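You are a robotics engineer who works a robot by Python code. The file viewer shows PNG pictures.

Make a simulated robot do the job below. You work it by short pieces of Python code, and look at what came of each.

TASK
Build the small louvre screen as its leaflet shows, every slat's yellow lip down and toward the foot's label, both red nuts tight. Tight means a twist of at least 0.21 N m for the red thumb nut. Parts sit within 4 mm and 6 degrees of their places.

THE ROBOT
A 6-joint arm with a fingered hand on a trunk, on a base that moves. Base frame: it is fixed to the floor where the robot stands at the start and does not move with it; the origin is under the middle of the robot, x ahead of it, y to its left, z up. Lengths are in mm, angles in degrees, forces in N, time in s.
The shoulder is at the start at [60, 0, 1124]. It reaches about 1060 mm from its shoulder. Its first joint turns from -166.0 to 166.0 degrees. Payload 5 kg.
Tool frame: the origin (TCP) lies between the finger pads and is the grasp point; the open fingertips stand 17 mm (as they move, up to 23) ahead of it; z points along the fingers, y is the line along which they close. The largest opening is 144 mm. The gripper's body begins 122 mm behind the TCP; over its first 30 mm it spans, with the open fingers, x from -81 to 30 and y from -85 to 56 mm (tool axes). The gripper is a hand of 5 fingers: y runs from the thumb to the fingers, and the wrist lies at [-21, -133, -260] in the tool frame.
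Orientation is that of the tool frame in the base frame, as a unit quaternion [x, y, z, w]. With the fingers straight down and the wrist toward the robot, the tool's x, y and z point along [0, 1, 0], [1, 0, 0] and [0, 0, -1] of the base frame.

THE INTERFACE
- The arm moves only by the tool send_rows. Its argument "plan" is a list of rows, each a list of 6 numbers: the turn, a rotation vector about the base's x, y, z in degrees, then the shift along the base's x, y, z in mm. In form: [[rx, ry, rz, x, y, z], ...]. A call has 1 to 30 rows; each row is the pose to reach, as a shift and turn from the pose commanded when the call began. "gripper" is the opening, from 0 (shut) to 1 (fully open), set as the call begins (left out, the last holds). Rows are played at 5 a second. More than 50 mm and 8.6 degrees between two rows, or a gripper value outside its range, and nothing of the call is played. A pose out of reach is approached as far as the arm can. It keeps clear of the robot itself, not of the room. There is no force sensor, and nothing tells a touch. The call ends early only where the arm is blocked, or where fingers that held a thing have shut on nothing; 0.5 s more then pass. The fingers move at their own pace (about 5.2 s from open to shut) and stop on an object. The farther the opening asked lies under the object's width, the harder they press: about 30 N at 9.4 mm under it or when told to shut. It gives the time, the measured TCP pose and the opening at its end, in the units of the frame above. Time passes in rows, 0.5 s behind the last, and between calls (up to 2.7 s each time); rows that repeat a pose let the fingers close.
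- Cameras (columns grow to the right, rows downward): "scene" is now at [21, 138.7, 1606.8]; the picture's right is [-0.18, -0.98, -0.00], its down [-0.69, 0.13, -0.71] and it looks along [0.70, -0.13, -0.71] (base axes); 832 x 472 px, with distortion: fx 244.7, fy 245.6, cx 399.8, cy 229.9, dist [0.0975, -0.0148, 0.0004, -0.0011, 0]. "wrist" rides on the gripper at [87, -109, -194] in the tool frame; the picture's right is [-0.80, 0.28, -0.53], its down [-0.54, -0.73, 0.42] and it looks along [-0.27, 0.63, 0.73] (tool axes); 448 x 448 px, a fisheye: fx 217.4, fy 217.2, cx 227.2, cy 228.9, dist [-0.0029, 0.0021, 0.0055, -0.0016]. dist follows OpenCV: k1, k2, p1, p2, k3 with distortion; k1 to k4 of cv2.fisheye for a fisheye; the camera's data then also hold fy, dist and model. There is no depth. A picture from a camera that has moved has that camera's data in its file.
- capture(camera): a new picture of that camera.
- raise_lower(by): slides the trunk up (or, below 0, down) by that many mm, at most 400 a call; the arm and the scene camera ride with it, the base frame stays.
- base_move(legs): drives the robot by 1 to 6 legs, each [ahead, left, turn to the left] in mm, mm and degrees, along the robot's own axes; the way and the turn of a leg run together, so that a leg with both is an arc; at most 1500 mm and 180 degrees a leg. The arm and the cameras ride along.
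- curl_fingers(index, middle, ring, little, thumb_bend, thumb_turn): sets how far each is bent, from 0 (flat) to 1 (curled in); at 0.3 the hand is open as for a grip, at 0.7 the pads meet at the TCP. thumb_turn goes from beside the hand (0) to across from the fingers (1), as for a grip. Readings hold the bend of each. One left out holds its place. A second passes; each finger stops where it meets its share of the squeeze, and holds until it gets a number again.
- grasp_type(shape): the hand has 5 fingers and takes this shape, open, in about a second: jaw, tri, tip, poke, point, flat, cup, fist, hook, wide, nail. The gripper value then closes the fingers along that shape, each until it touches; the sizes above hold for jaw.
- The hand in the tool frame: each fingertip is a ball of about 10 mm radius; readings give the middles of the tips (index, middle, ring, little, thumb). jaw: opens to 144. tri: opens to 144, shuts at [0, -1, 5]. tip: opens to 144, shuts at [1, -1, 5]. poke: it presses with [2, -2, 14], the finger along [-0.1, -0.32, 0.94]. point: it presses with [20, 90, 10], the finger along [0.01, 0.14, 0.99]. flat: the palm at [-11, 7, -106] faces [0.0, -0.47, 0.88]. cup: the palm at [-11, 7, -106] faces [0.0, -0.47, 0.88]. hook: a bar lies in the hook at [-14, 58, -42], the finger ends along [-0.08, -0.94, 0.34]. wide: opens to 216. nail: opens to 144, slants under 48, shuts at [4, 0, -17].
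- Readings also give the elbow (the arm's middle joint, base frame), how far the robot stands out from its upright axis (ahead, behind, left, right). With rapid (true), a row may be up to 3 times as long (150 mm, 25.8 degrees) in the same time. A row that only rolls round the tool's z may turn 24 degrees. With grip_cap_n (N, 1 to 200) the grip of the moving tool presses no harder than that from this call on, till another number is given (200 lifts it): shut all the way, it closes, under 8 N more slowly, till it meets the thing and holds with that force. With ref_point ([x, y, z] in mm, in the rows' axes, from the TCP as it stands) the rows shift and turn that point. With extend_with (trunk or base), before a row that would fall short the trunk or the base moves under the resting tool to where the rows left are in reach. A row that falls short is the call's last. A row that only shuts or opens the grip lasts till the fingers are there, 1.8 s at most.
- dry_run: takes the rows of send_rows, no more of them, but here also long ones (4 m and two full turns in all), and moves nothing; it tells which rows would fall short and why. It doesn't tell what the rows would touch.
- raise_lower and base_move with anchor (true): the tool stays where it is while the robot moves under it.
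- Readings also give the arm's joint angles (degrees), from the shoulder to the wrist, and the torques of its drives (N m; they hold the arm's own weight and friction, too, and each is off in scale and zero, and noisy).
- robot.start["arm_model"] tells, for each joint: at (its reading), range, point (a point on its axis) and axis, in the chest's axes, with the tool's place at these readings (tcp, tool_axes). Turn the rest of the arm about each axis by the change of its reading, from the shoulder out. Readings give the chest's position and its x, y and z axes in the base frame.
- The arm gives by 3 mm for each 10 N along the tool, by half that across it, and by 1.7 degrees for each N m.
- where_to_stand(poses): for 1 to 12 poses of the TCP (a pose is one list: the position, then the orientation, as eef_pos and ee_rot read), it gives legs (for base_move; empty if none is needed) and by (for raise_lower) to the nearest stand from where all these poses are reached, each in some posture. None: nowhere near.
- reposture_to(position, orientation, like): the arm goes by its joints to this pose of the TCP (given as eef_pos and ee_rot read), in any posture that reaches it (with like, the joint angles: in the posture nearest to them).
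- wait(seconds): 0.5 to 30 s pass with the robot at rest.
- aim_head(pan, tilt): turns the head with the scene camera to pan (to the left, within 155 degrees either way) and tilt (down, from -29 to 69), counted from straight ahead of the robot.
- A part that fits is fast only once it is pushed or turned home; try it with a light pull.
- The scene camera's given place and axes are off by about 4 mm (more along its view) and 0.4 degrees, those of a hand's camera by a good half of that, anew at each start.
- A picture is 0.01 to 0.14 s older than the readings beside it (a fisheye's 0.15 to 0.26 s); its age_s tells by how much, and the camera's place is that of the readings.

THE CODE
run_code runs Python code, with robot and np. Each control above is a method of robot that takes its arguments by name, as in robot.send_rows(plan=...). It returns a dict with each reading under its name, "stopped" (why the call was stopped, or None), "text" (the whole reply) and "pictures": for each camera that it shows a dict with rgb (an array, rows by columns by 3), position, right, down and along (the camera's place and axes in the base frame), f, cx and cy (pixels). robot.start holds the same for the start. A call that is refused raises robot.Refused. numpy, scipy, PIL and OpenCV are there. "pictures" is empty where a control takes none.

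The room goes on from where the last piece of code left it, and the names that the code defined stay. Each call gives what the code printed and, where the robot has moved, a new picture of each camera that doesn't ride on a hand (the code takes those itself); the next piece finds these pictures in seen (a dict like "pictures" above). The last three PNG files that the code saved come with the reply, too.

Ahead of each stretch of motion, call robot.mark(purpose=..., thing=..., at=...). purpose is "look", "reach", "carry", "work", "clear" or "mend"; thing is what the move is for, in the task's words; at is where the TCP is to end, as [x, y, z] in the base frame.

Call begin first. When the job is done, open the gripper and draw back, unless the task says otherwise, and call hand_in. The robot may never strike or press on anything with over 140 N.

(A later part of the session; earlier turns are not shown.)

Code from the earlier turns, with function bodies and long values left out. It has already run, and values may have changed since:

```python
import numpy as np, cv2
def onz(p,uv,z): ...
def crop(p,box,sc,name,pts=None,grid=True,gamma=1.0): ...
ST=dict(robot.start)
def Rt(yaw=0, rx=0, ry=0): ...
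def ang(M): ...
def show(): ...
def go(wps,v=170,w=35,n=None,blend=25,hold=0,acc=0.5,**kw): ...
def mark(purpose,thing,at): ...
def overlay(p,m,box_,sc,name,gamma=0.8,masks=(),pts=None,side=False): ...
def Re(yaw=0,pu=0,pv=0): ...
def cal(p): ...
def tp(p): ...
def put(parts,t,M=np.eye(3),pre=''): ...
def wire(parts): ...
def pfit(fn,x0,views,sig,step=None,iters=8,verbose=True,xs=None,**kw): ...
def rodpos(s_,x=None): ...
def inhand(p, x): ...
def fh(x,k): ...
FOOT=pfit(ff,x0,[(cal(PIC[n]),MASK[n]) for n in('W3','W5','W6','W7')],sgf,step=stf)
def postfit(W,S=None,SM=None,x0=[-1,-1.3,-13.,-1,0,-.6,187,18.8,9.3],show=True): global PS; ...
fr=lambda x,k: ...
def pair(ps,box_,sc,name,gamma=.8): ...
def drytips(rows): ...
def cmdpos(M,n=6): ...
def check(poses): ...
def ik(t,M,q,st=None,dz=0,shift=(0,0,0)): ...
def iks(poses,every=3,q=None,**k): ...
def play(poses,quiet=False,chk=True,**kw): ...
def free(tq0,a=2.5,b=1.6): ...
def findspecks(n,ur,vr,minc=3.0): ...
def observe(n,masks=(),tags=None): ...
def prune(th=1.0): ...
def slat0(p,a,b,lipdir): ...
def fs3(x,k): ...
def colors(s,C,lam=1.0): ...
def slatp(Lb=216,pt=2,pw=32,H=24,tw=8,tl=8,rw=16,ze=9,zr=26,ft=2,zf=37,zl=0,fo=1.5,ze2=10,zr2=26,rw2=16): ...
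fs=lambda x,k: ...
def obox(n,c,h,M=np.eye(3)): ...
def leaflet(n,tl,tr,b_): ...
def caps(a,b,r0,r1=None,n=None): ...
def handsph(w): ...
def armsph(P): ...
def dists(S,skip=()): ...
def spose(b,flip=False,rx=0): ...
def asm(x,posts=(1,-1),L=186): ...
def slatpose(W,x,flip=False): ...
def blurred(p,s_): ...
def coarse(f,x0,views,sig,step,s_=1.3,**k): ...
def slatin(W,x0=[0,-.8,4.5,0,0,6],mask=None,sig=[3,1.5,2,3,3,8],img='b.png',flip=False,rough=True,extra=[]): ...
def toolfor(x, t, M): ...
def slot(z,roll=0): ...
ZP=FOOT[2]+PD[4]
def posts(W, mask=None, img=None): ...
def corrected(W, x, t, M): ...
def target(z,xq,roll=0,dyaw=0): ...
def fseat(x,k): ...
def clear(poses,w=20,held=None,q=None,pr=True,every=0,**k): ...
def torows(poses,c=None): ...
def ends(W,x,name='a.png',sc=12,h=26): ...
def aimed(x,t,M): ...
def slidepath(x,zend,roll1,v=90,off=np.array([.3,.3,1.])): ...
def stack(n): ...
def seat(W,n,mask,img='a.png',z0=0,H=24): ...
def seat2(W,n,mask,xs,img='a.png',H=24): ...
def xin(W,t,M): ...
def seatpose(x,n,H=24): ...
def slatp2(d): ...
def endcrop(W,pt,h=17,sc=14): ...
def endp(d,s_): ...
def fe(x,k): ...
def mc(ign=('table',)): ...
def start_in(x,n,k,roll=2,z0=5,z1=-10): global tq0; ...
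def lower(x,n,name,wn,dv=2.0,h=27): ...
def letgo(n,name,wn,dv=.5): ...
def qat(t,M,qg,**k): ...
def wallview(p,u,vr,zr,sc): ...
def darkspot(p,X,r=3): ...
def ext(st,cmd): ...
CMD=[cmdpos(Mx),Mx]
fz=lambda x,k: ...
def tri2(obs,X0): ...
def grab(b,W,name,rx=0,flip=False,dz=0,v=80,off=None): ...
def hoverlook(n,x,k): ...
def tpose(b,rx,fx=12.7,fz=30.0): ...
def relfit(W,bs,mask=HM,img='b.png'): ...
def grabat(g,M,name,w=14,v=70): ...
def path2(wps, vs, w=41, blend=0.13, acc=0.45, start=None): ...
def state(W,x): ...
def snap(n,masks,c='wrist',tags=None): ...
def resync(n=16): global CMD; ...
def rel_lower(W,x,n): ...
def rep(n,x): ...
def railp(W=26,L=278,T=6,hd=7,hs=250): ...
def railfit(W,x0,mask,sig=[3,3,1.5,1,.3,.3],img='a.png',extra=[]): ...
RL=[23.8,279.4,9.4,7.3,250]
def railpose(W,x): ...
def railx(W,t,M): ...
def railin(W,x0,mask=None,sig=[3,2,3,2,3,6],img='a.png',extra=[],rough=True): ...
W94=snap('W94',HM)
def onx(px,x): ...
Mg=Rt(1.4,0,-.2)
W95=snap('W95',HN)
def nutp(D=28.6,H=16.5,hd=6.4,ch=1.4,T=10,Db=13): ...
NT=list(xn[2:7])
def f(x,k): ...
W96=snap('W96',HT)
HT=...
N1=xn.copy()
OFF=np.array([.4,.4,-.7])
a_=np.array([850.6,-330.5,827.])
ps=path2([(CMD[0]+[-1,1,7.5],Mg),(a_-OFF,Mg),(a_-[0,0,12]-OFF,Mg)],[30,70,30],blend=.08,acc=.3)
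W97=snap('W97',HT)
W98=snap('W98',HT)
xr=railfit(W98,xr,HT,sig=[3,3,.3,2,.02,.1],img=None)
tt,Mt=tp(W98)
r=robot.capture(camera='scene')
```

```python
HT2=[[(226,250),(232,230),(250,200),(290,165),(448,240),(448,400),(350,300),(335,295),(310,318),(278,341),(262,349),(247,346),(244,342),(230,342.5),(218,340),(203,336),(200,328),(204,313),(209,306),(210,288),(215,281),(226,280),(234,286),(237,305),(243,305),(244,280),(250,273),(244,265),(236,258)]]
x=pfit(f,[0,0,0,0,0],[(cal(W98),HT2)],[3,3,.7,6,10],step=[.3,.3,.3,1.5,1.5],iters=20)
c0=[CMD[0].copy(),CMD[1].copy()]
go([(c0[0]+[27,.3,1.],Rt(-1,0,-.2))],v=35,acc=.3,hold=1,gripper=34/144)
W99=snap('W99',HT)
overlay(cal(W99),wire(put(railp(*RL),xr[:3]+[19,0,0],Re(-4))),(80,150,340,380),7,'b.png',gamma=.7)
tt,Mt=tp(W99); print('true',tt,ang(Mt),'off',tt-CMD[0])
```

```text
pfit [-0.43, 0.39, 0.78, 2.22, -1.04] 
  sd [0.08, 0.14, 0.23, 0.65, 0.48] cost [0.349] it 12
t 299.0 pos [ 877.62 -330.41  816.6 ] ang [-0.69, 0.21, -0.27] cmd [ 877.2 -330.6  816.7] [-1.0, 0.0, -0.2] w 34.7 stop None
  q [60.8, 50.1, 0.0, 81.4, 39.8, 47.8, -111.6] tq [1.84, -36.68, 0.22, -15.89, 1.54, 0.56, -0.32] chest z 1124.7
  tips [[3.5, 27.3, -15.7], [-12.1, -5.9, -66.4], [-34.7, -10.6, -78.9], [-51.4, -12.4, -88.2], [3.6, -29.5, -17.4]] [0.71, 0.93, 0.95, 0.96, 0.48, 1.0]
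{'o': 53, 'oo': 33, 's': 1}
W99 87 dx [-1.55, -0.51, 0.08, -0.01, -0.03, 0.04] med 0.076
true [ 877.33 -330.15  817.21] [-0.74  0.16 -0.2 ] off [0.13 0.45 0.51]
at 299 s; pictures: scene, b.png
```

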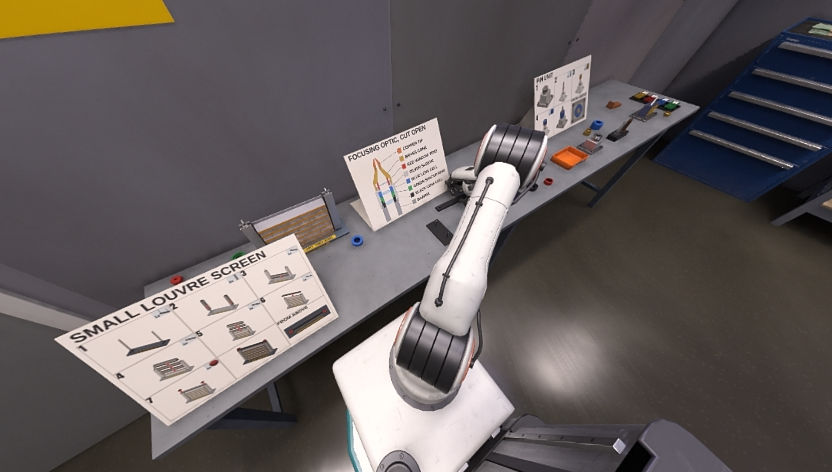

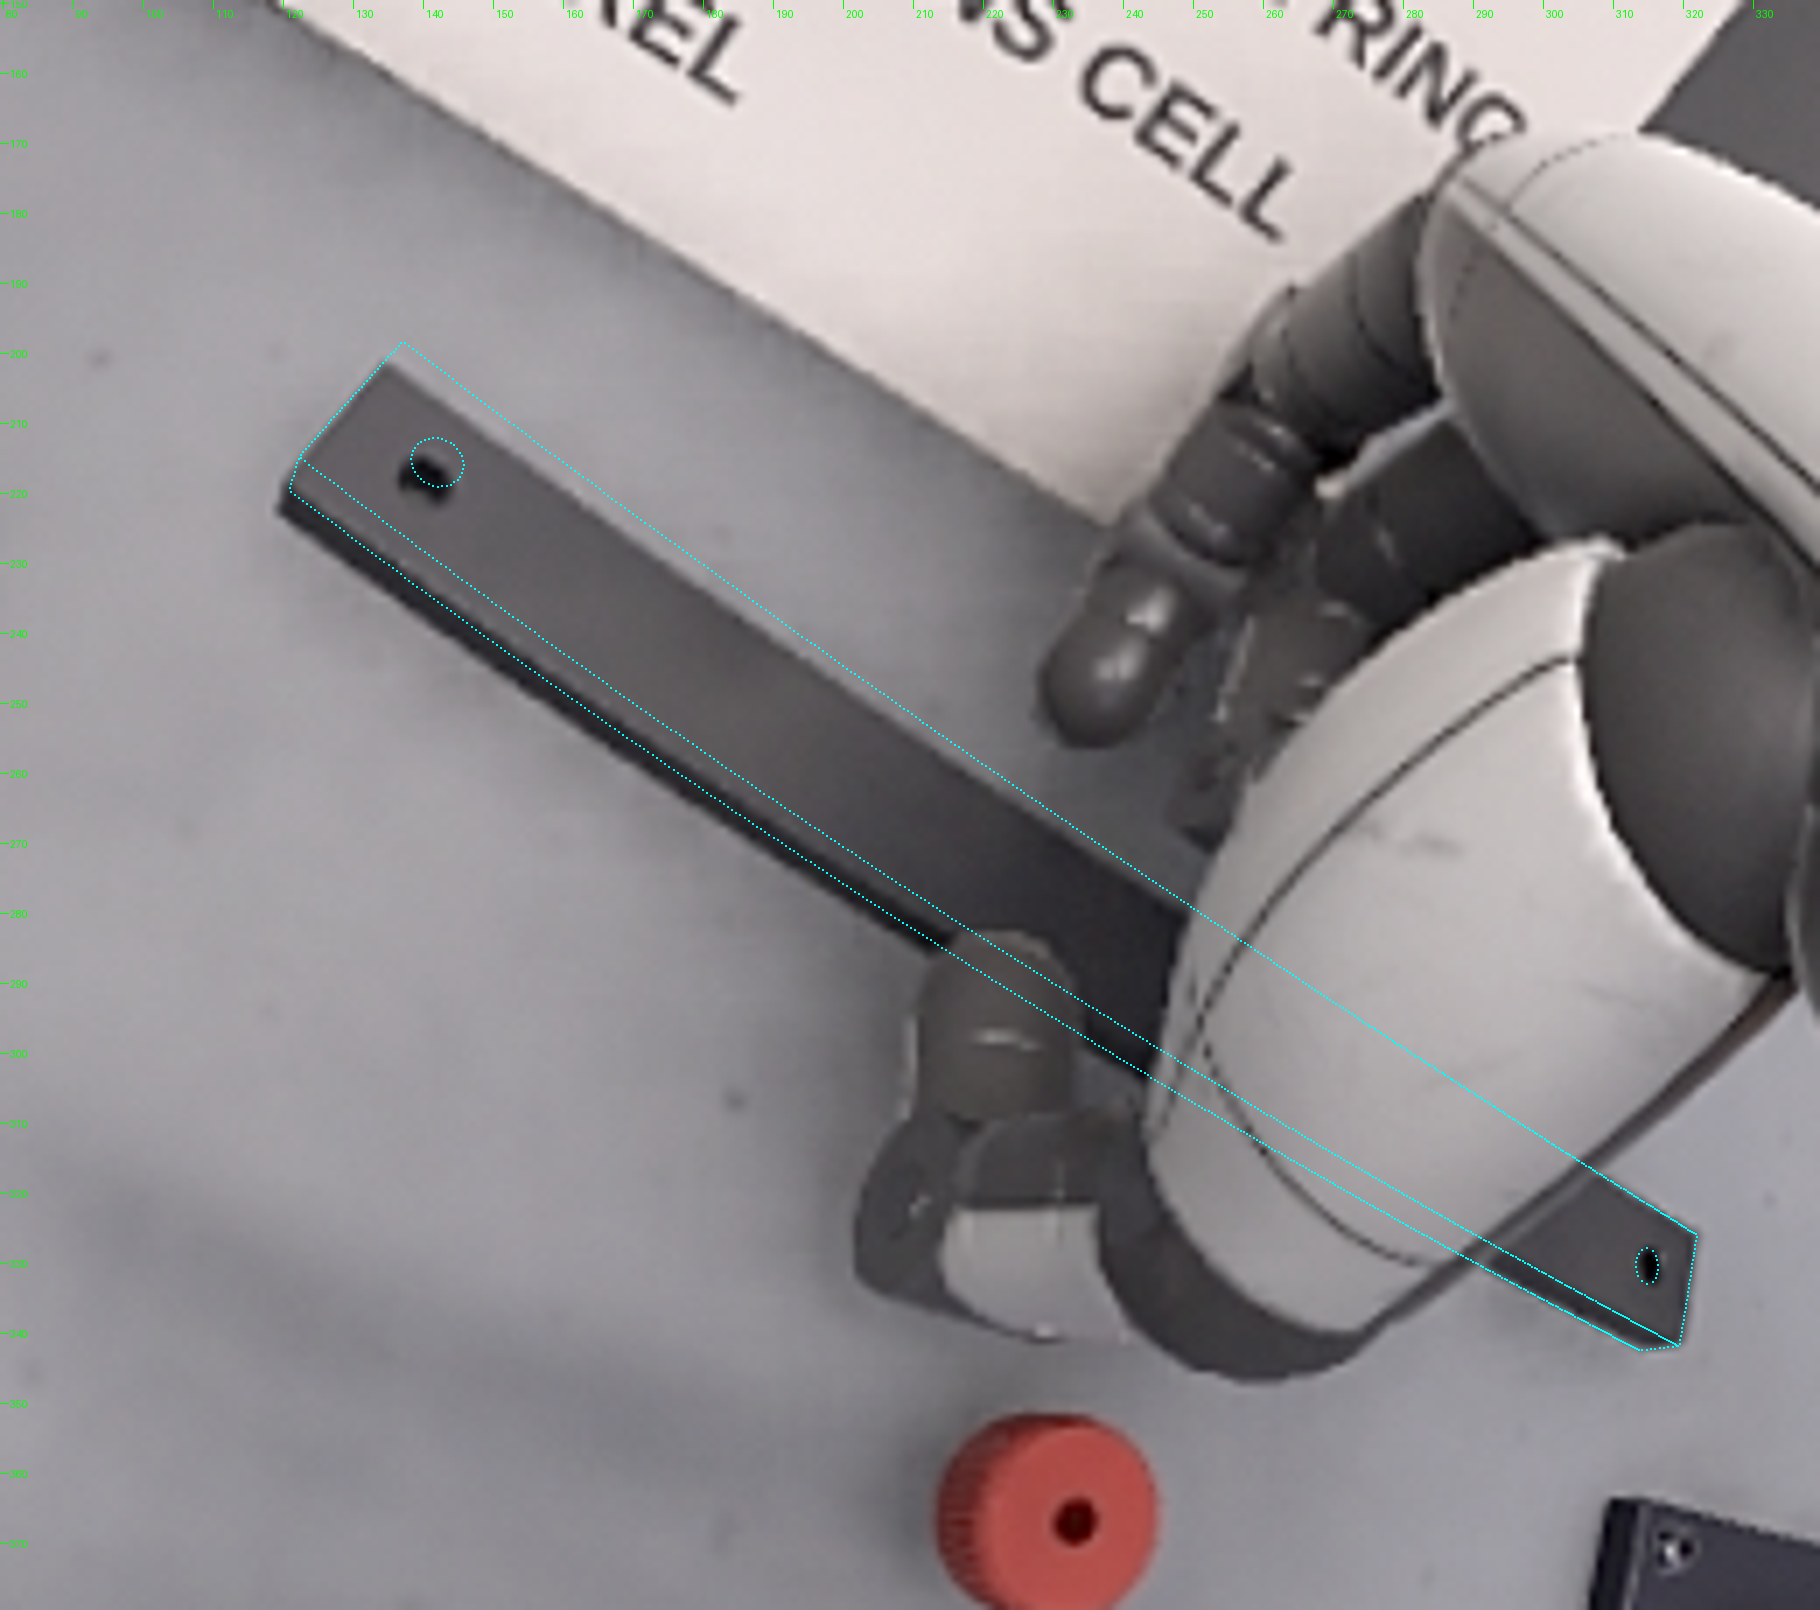

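```python
xr=railfit(W99,np.r_[xr[:3]+[17.3,0,0],-3.3,-.35,-.45],HT,sig=[3,3,.3,2,.02,.1])
xn=pfit(lambda x,k: put(nutp(*NT),x[:3],Re(0),'N'),N1,[(cal(W99),HT)],[3,3,.3],iters=14); N1=xn.copy()
y0=railx(W99,xr[:3],Re(*xr[3:6])); print(y0)
Mr_=Re(xr[3]); tips=np.array(ST['fingertips'])[[0,4]]@Mt.T+tt; print('tips in rail frame',(tips-xr[:3])@Mr_,'nut',(N1-xr[:3])@Mr_)
```

```text
pfit [867.75, -352.54, 819.78, -3.23, -0.34, -0.51] 
  sd [0.03, 0.02, 0.04, 0.01, 0.02, 0.08] cost [0.168] it 3
pfit [786.9, -358.56, 820.21] 
  sd [0.03, 0.09, 0.12] cost [0.346] it 5
[-22.53  -9.3   -2.46  -2.49  -0.13  -0.66]
tips in rail frame [[ 35.47  27.64  13.05]
 [-21.28  25.28  14.91]] nut [-80.38 -10.57   0.43]
at 299 s; pictures: a.png
```

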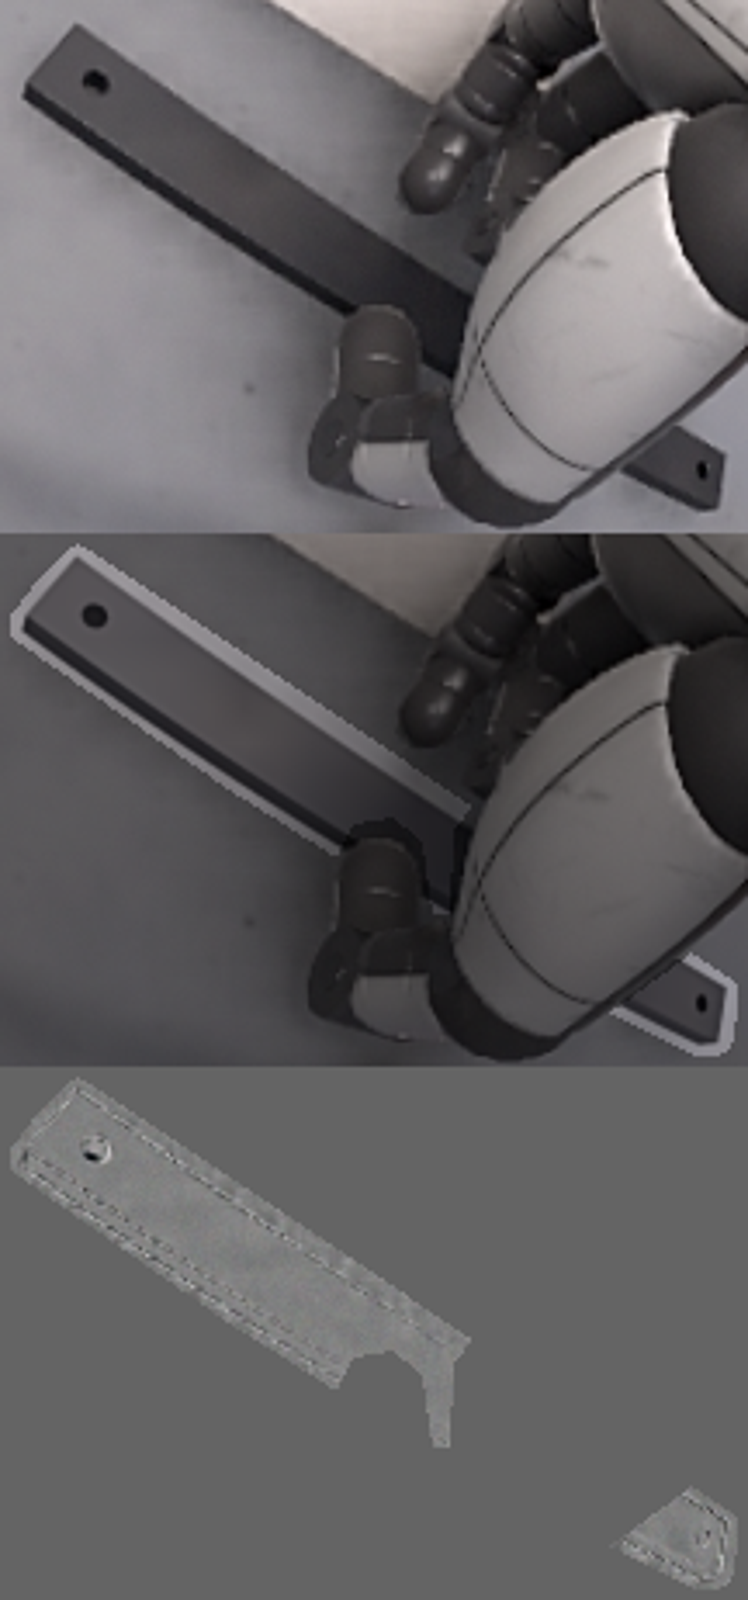

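```python
OFF=np.array([.5,.5,0]); Mg=Rt(xr[3],0,0)
rp=lambda a,b,z: np.r_[(xr[:3]+Mr_@[a,b,0])[:2],z]-OFF
ps=path2([(rp(3.6,16,817),Rt(-2,0,0)),(rp(3.6,-2.8,816.5),Mg),(rp(3.6,-2.8,812),Mg)],[30,45,18],blend=.08,acc=.3)
play(ps,gripper=30/144)
W100=snap('W100',HT)
xr=railfit(W100,xr,HT,sig=[3,3,.3,2,.02,.1],img=None); tt,Mt=tp(W100); print('true',tt,ang(Mt),'off',tt-CMD[0])
y0=railx(W100,xr[:3],Re(*xr[3:6])); print(y0)
crop(W100,(80,150,340,380),7,'b.png',gamma=.7)
```

```text
t 300.6 pos [ 871.49 -355.45  814.9 ] ang [-3.3, -0.23, 0.12] cmd [ 870.68 -356.04  812.  ] [-3.23, 0.0, 0.0] w 30.1 stop None
  q [62.3, 52.5, 0.0, 77.5, 38.9, 48.5, -109.4] tq [3.03, -34.62, 0.6, -14.93, 0.78, 0.12, -0.44] chest z 1124.8
  tips [[3.5, 25.6, -17.3], [-12.1, -5.9, -66.4], [-34.7, -10.6, -78.9], [-51.4, -12.4, -88.2], [2.8, -26.3, -18.1]] [0.71, 0.93, 0.95, 0.96, 0.48, 1.0]
{'o': 47, 'oo': 29, 's': 1}
W100 77 dx [-1.19, -0.58, 0.11, 0.04, 0.13, -0.09] med 0.077
pfit [865.66, -357.55, 819.99, -3.6, -0.32, -0.6] 
  sd [0.04, 0.04, 0.05, 0.02, 0.02, 0.09] cost [0.505] it 3
true [ 871.46 -354.92  813.88] [-3.28 -0.25  0.03] off [0.78 1.12 1.88]
[-2.96 -5.62 -6.14 -0.32 -0.35 -0.35]
at 301 s; pictures: scene, b.png
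```

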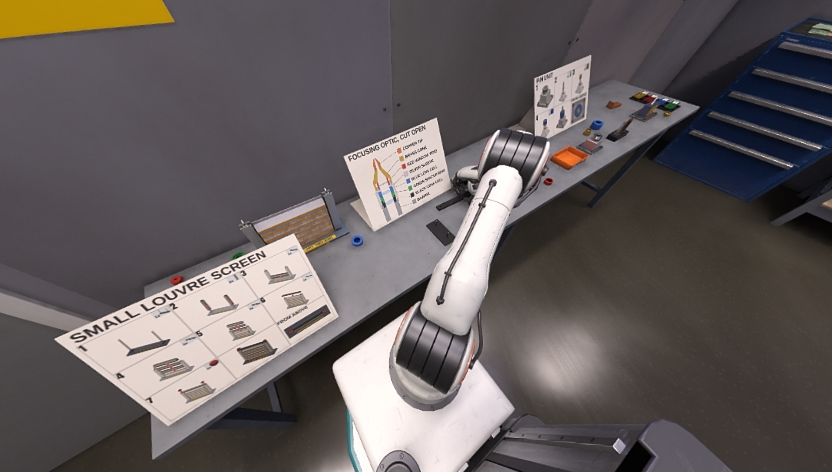

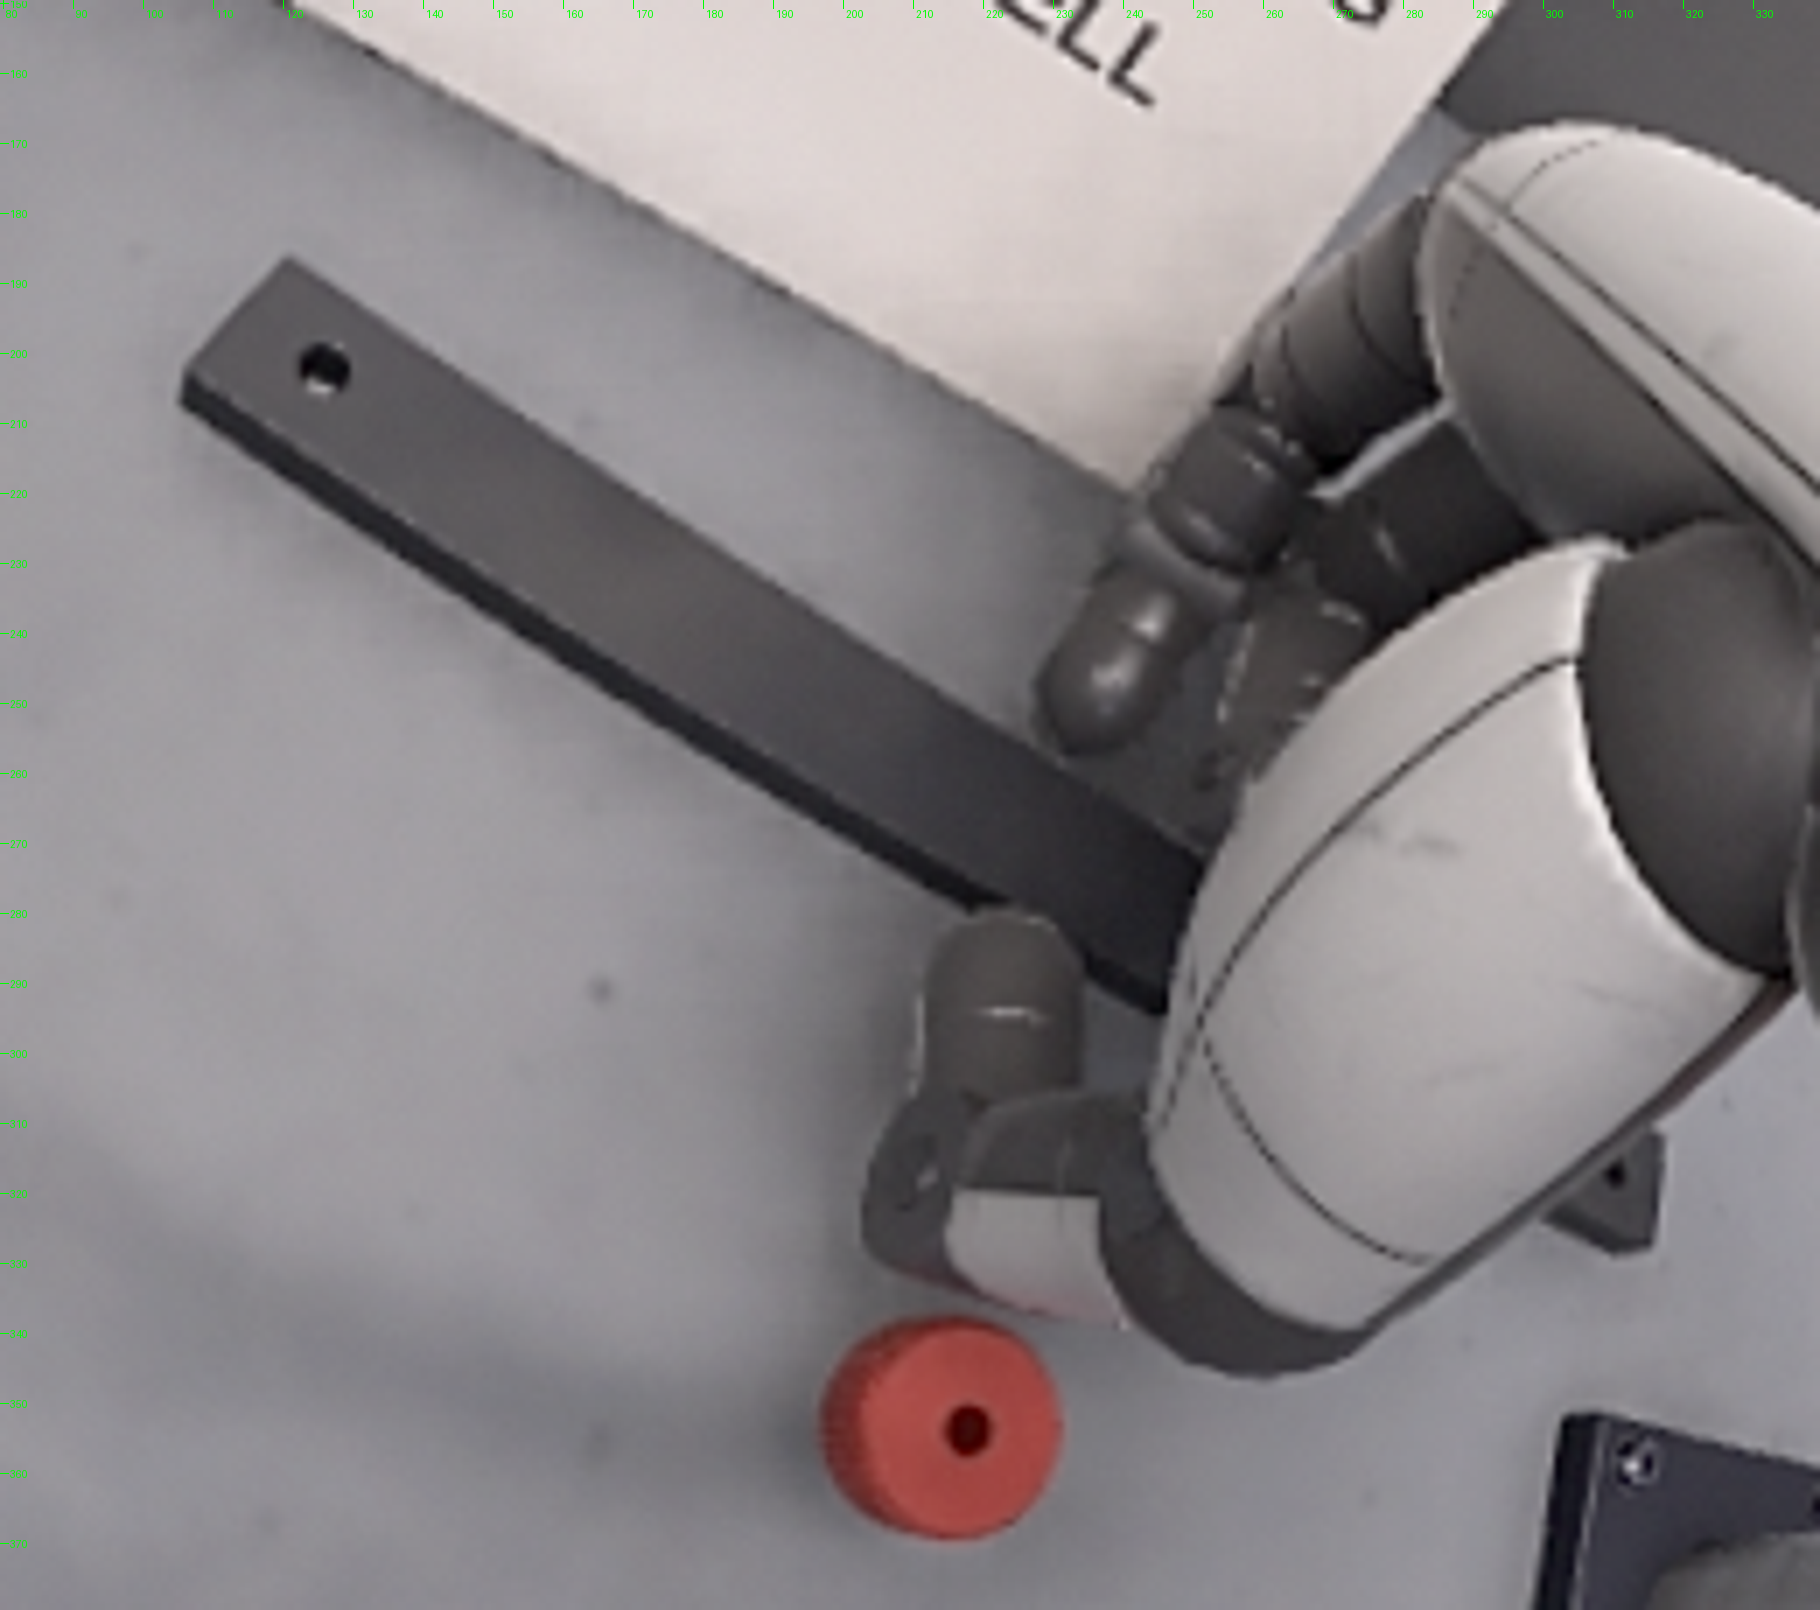

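```python
c=cal(W100); hl=onz(c,[125.8,201.9],829.3); hr=onz(c,[310,317],829.8); print(hl,hr,np.linalg.norm(hl-hr))
d=hl-hr; x0=np.r_[(hl-d/np.linalg.norm(d)*125)[:2],820,np.degrees(np.arctan2(-d[0],d[1])),-.34,-.5]
xr=railfit(W100,x0,HT,sig=[3,3,.3,2,.02,.1])
y0=railx(W100,xr[:3],Re(*xr[3:6])); print(y0)
```

```text
[ 878.25 -233.13  829.3 ] [ 861.32 -482.35  829.8 ] 249.7899013860426
pfit [870.37, -357.79, 819.97, -3.66, -0.33, -0.55] 
  sd [0.03, 0.03, 0.04, 0.01, 0.02, 0.07] cost [0.173] it 3
[-2.93 -0.9  -6.1  -0.38 -0.36 -0.3 ]
at 301 s; pictures: a.png
```

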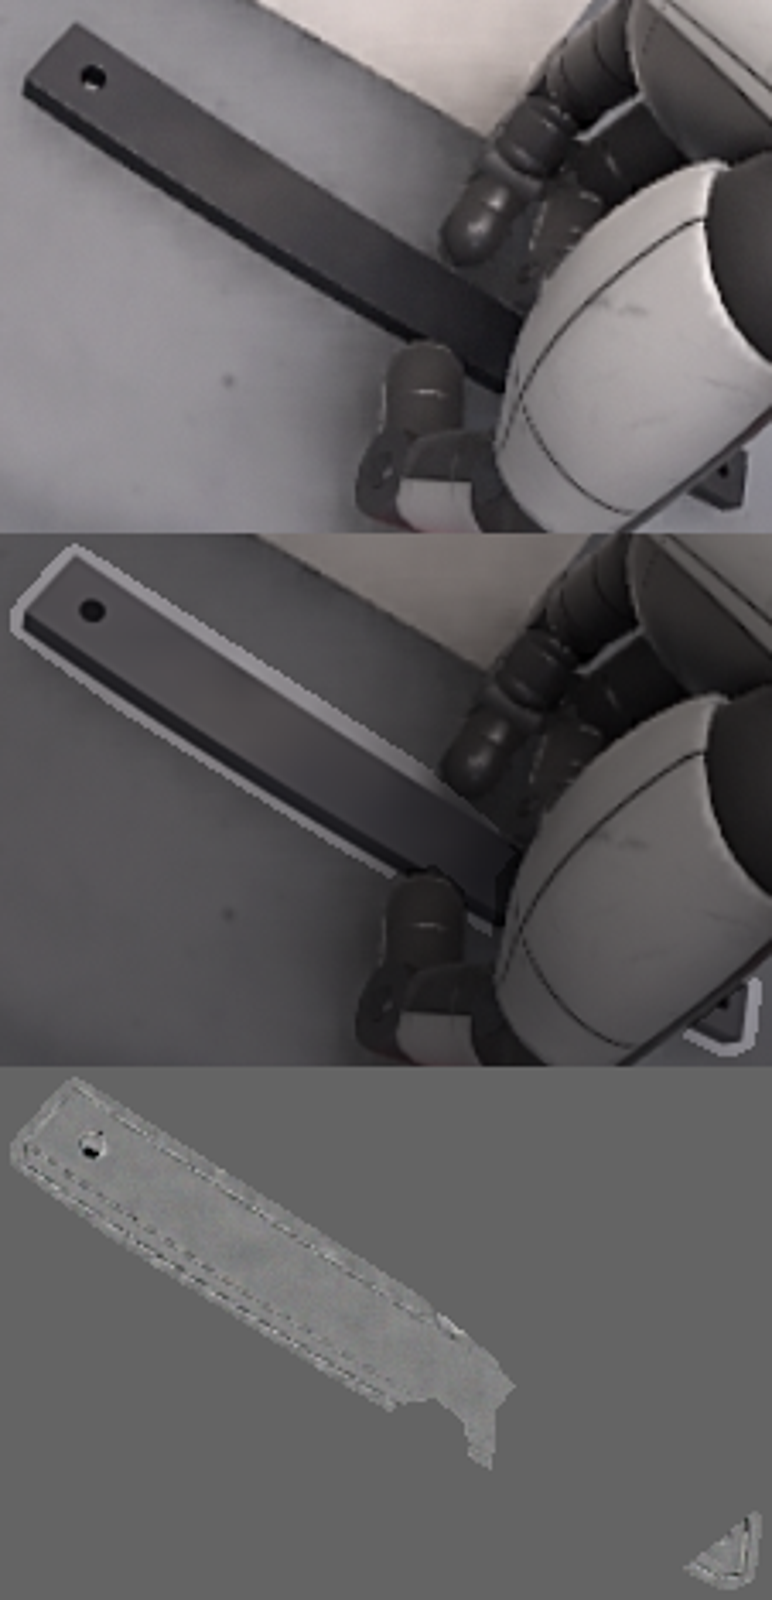

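```python
Mr_=Re(xr[3]); c0=CMD[0].copy(); Mg=Rt(-3.55,0,0)
play([(c0+Mr_@[0,-b,z],Mg) for b,z in((2,1.3),(5.4,1.3),(5.4,.5))])
W101=snap('W101',HT)
xr=railfit(W101,xr,HT,sig=[3,3,.3,2,.02,.1],img=None); y0=railx(W101,xr[:3],Re(*xr[3:6])); print(y0)
assert abs(y0[0]-2.9)<1.1 and pfit.cost[0]<.3
play([(CMD[0],CMD[1])]*2,gripper=0,grip_cap_n=9)
W102=snap('W102',HT)
HT3=[[(223,253),(230,232),(250,200),(290,165),(448,240),(448,400),(350,300),(335,293),(310,314),(278,338),(262,346),(245,343),(230,338),(224,336),(214,332),(203,328),(202,319),(204,310),(209,303),(211,285),(216,276),(227,274),(236,281),(238,303),(243,303),(244,280),(250,273),(244,265),(234,262),(226,260)]]
y1=railin(W102,y0,HT3)
crop(W102,(80,150,340,380),7,'b.png',gamma=.7)
```

```text
t 301.6 pos [ 871.07 -361.98  813.9 ] ang [-3.14, -0.29, 0.21] cmd [ 870.34 -361.43  812.5 ] [-3.55, 0.0, 0.0] w 28.8 stop None
  q [62.6, 53.2, 0.0, 76.0, 38.1, 49.3, -109.1] tq [2.26, -34.57, 0.16, -14.88, 1.15, -0.06, -0.34] chest z 1124.8
  tips [[2.6, 24.3, -15.7], [-12.1, -5.9, -66.4], [-34.7, -10.6, -78.9], [-51.4, -12.4, -88.2], [2.8, -26.3, -18.1]] [0.71, 0.93, 0.95, 0.96, 0.48, 1.0]
{'o': 46, 'oo': 29, 's': 1}
W101 76 dx [-0.88, -0.02, 0.55, 0.1, -0.15, -0.04] med 0.084
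pfit [870.45, -357.87, 819.94, -3.61, -0.33, -0.62] 
  sd [0.03, 0.03, 0.04, 0.01, 0.02, 0.07] cost [0.167] it 2
[ 2.89 -1.15 -5.23 -0.44 -0.54 -0.36]
t 303.1 pos [ 872.6  -360.75  813.5 ] ang [-3.23, 0.0, 0.0] cmd [ 870.34 -361.43  812.5 ] [-3.55, 0.0, 0.0] w 19.5 stop None
  q [62.6, 53.3, 0.0, 76.1, 38.1, 49.2, -109.0] tq [1.34, -35.29, 0.21, -15.08, 1.11, 0.43, -0.23] chest z 1124.8
  tips [[4.7, 18.1, -16.9], [-12.7, -6.0, -79.3], [-33.9, -9.0, -89.0], [-52.0, -9.1, -97.1], [3.3, -21.9, -17.8]] [0.73, 0.99, 1.0, 1.0, 0.49, 1.0]
{'o': 46, 'oo': 29, 's': 1}
W102 76 dx [-1.63, -1.28, -0.9, 0.03, -0.08, 0.02] med 0.082
pfit [3.58, -1.07, -6.48, -0.31, -0.49, -0.57] 
  sd [0.04, 0.04, 0.05, 0.02, 0.03, 0.11] cost [0.162] it 5
  rail [ 870.05 -357.74  820.16] [-3.59 -0.33 -0.67] L [ 877.89 -232.99  819.45] R [ 862.21 -482.49  820.87]
at 303 s; pictures: scene, a.png, b.png
```

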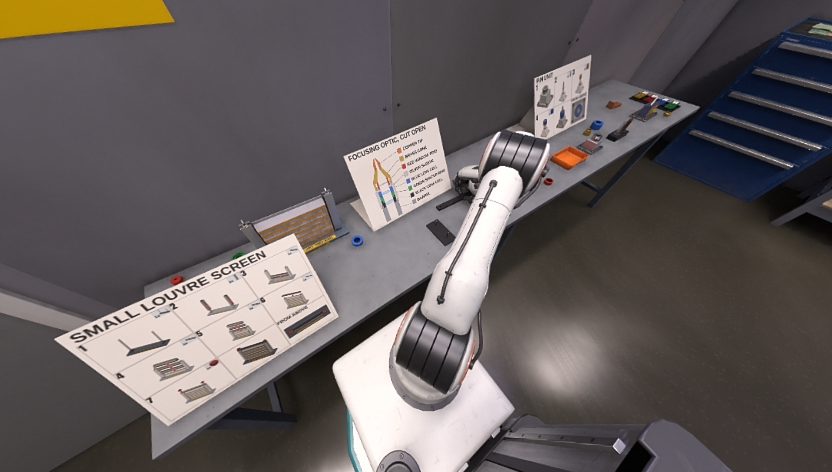

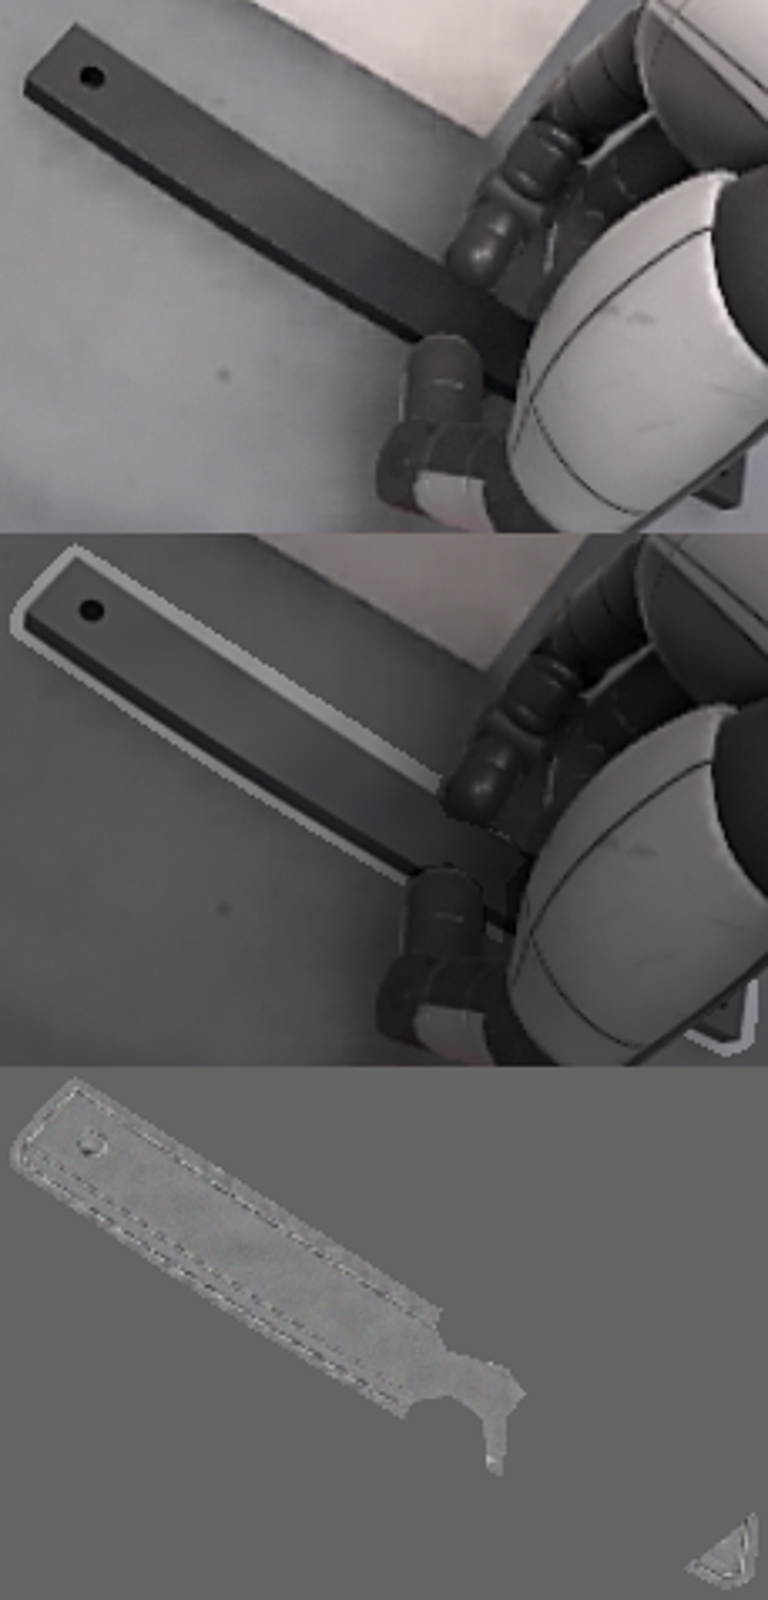

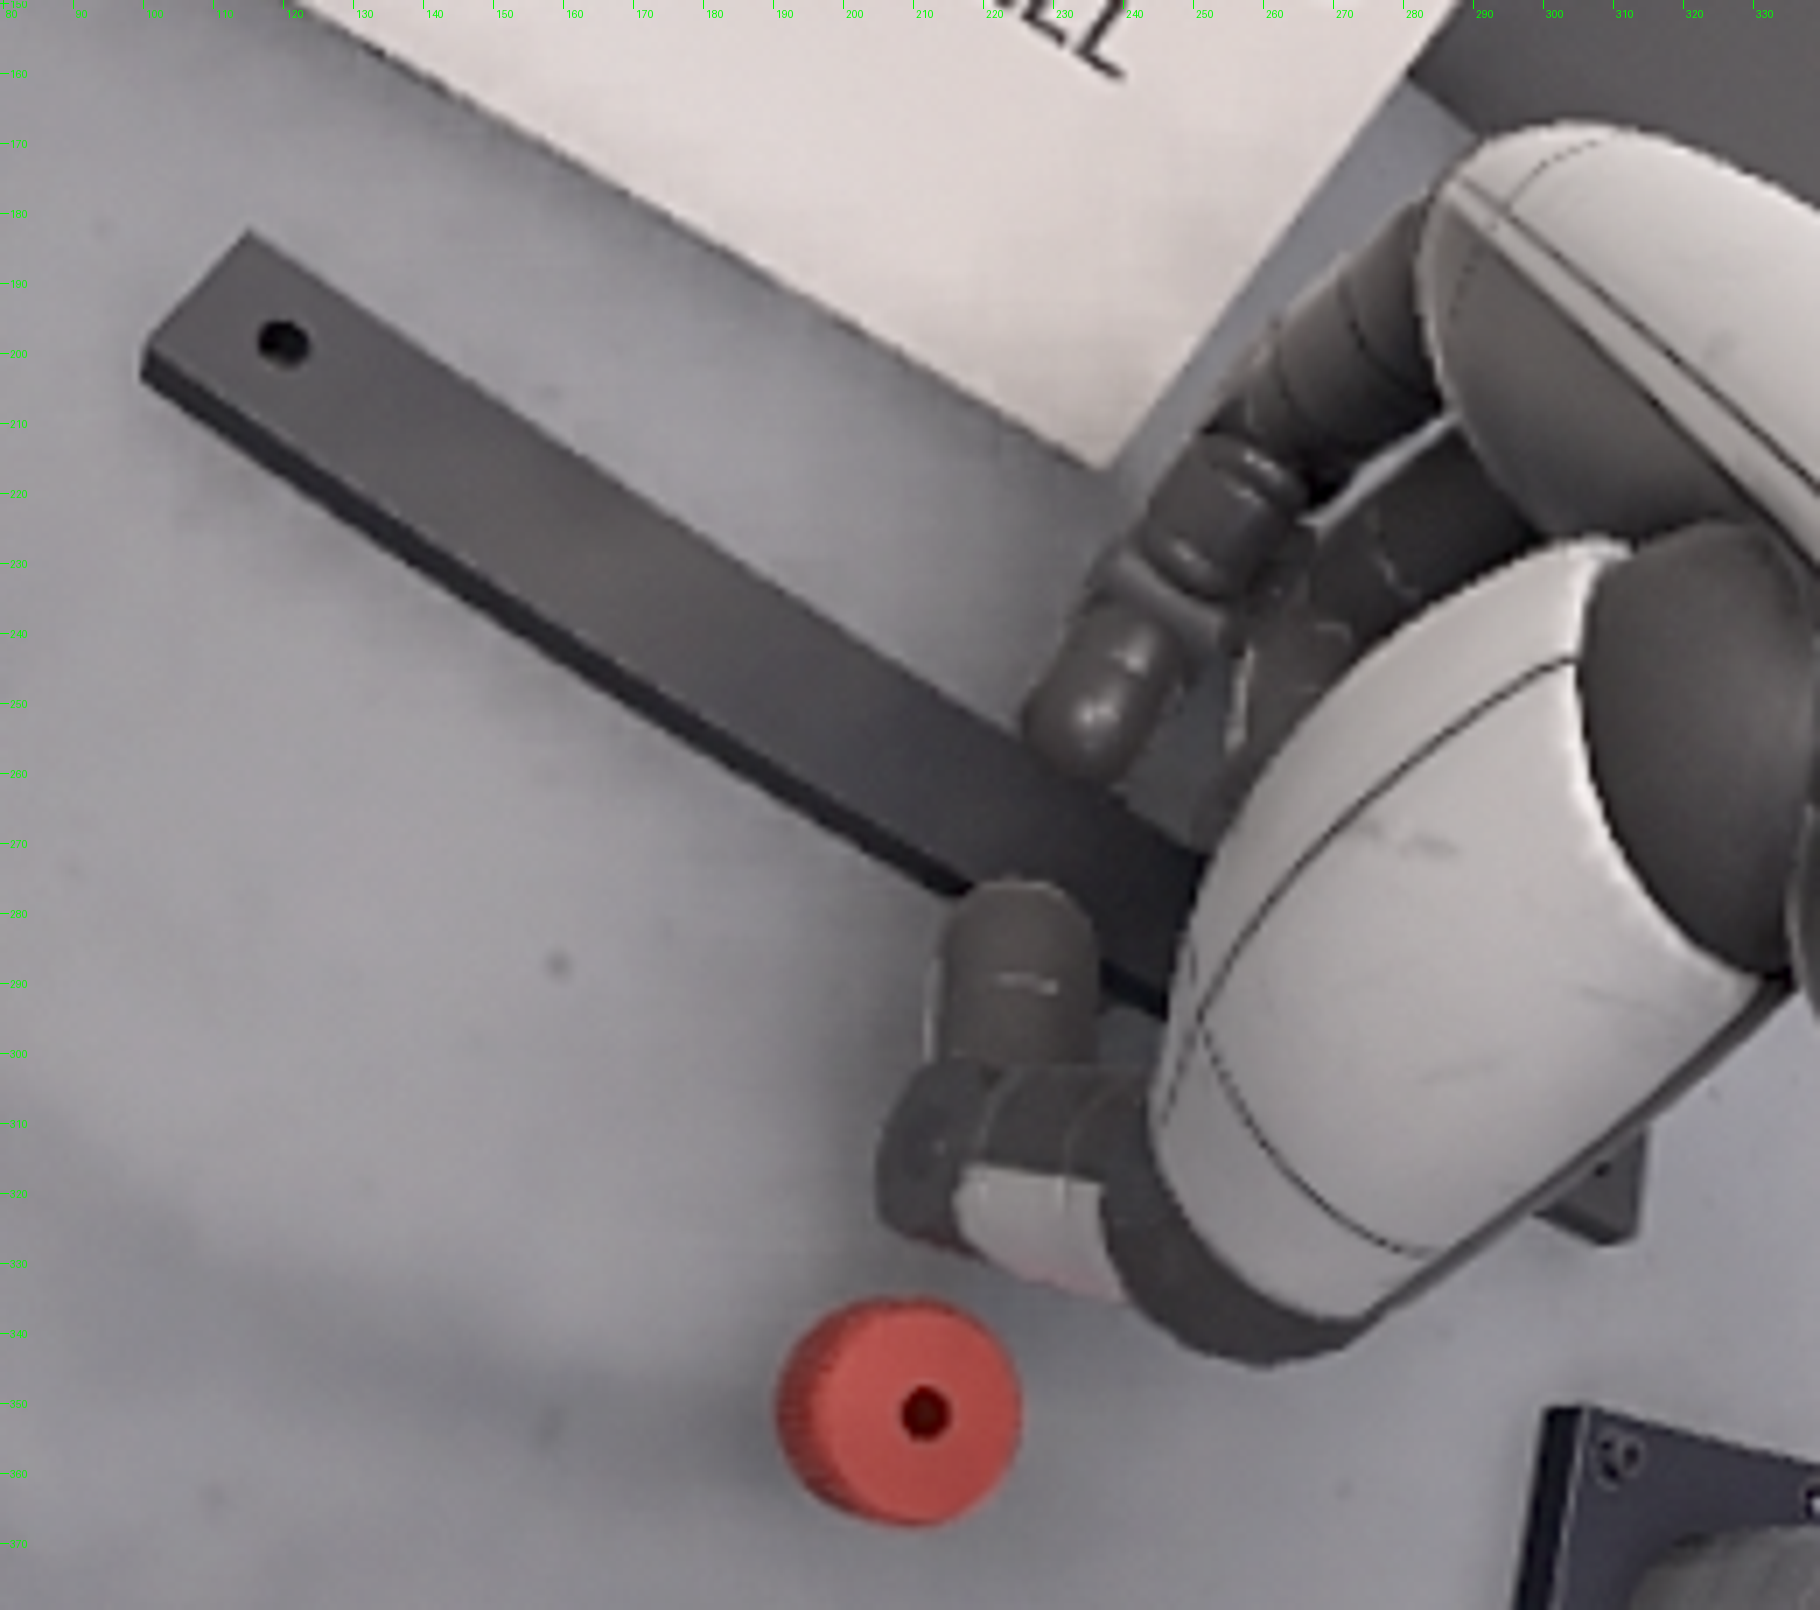

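```python
mark('carry','top rail',[FOOT[0]+1,FOOT[1]-3.5,ZP-6.5])
c0=CMD[0].copy()
play([(c0+[0,0,z],Mg) for z in(2,6,11,14.5,16,16)])
W103=snap('W103',HT)
overlay(cal(W103),wire(put(railp(*RL),*railpose(W103,y1))),(80,150,340,380),7,'b.png',gamma=.7)
y2=railin(W103,y1,HT3)
```

```text
t 304.6 pos [ 871.13 -361.04  828.8 ] ang [-3.23, 0.0, 0.0] cmd [ 870.34 -361.43  828.5 ] [-3.55, 0.0, 0.0] w 18.8 stop None
  q [62.6, 51.6, 0.0, 76.6, 36.9, 50.0, -108.0] tq [2.21, -37.75, 0.45, -16.94, 1.51, 0.84, -0.16] chest z 1124.7
  tips [[5.0, 18.0, -15.8], [-11.7, -2.5, -82.8], [-36.4, -6.4, -92.0], [-53.1, -8.2, -99.2], [3.3, -21.9, -17.8]] [0.73, 1.0, 1.0, 1.0, 0.49, 1.0]
{'o': 50, 'oo': 31, 's': 1}
W103 82 dx [-1.67, -0.33, -0.13, 0.1, 0.01, -0.01] med 0.082
pfit [3.25, -1.34, -5.78, 0.31, -0.41, 0.01] 
  sd [0.05, 0.04, 0.06, 0.03, 0.04, 0.12] cost [0.13] it 9
  rail [ 868.94 -357.25  833.67] [-2.94 -0.3  -0.1 ] L [ 875.36 -232.41  833.02] R [ 862.53 -482.08  834.31]
at 305 s; pictures: scene, b.png, a.png
```

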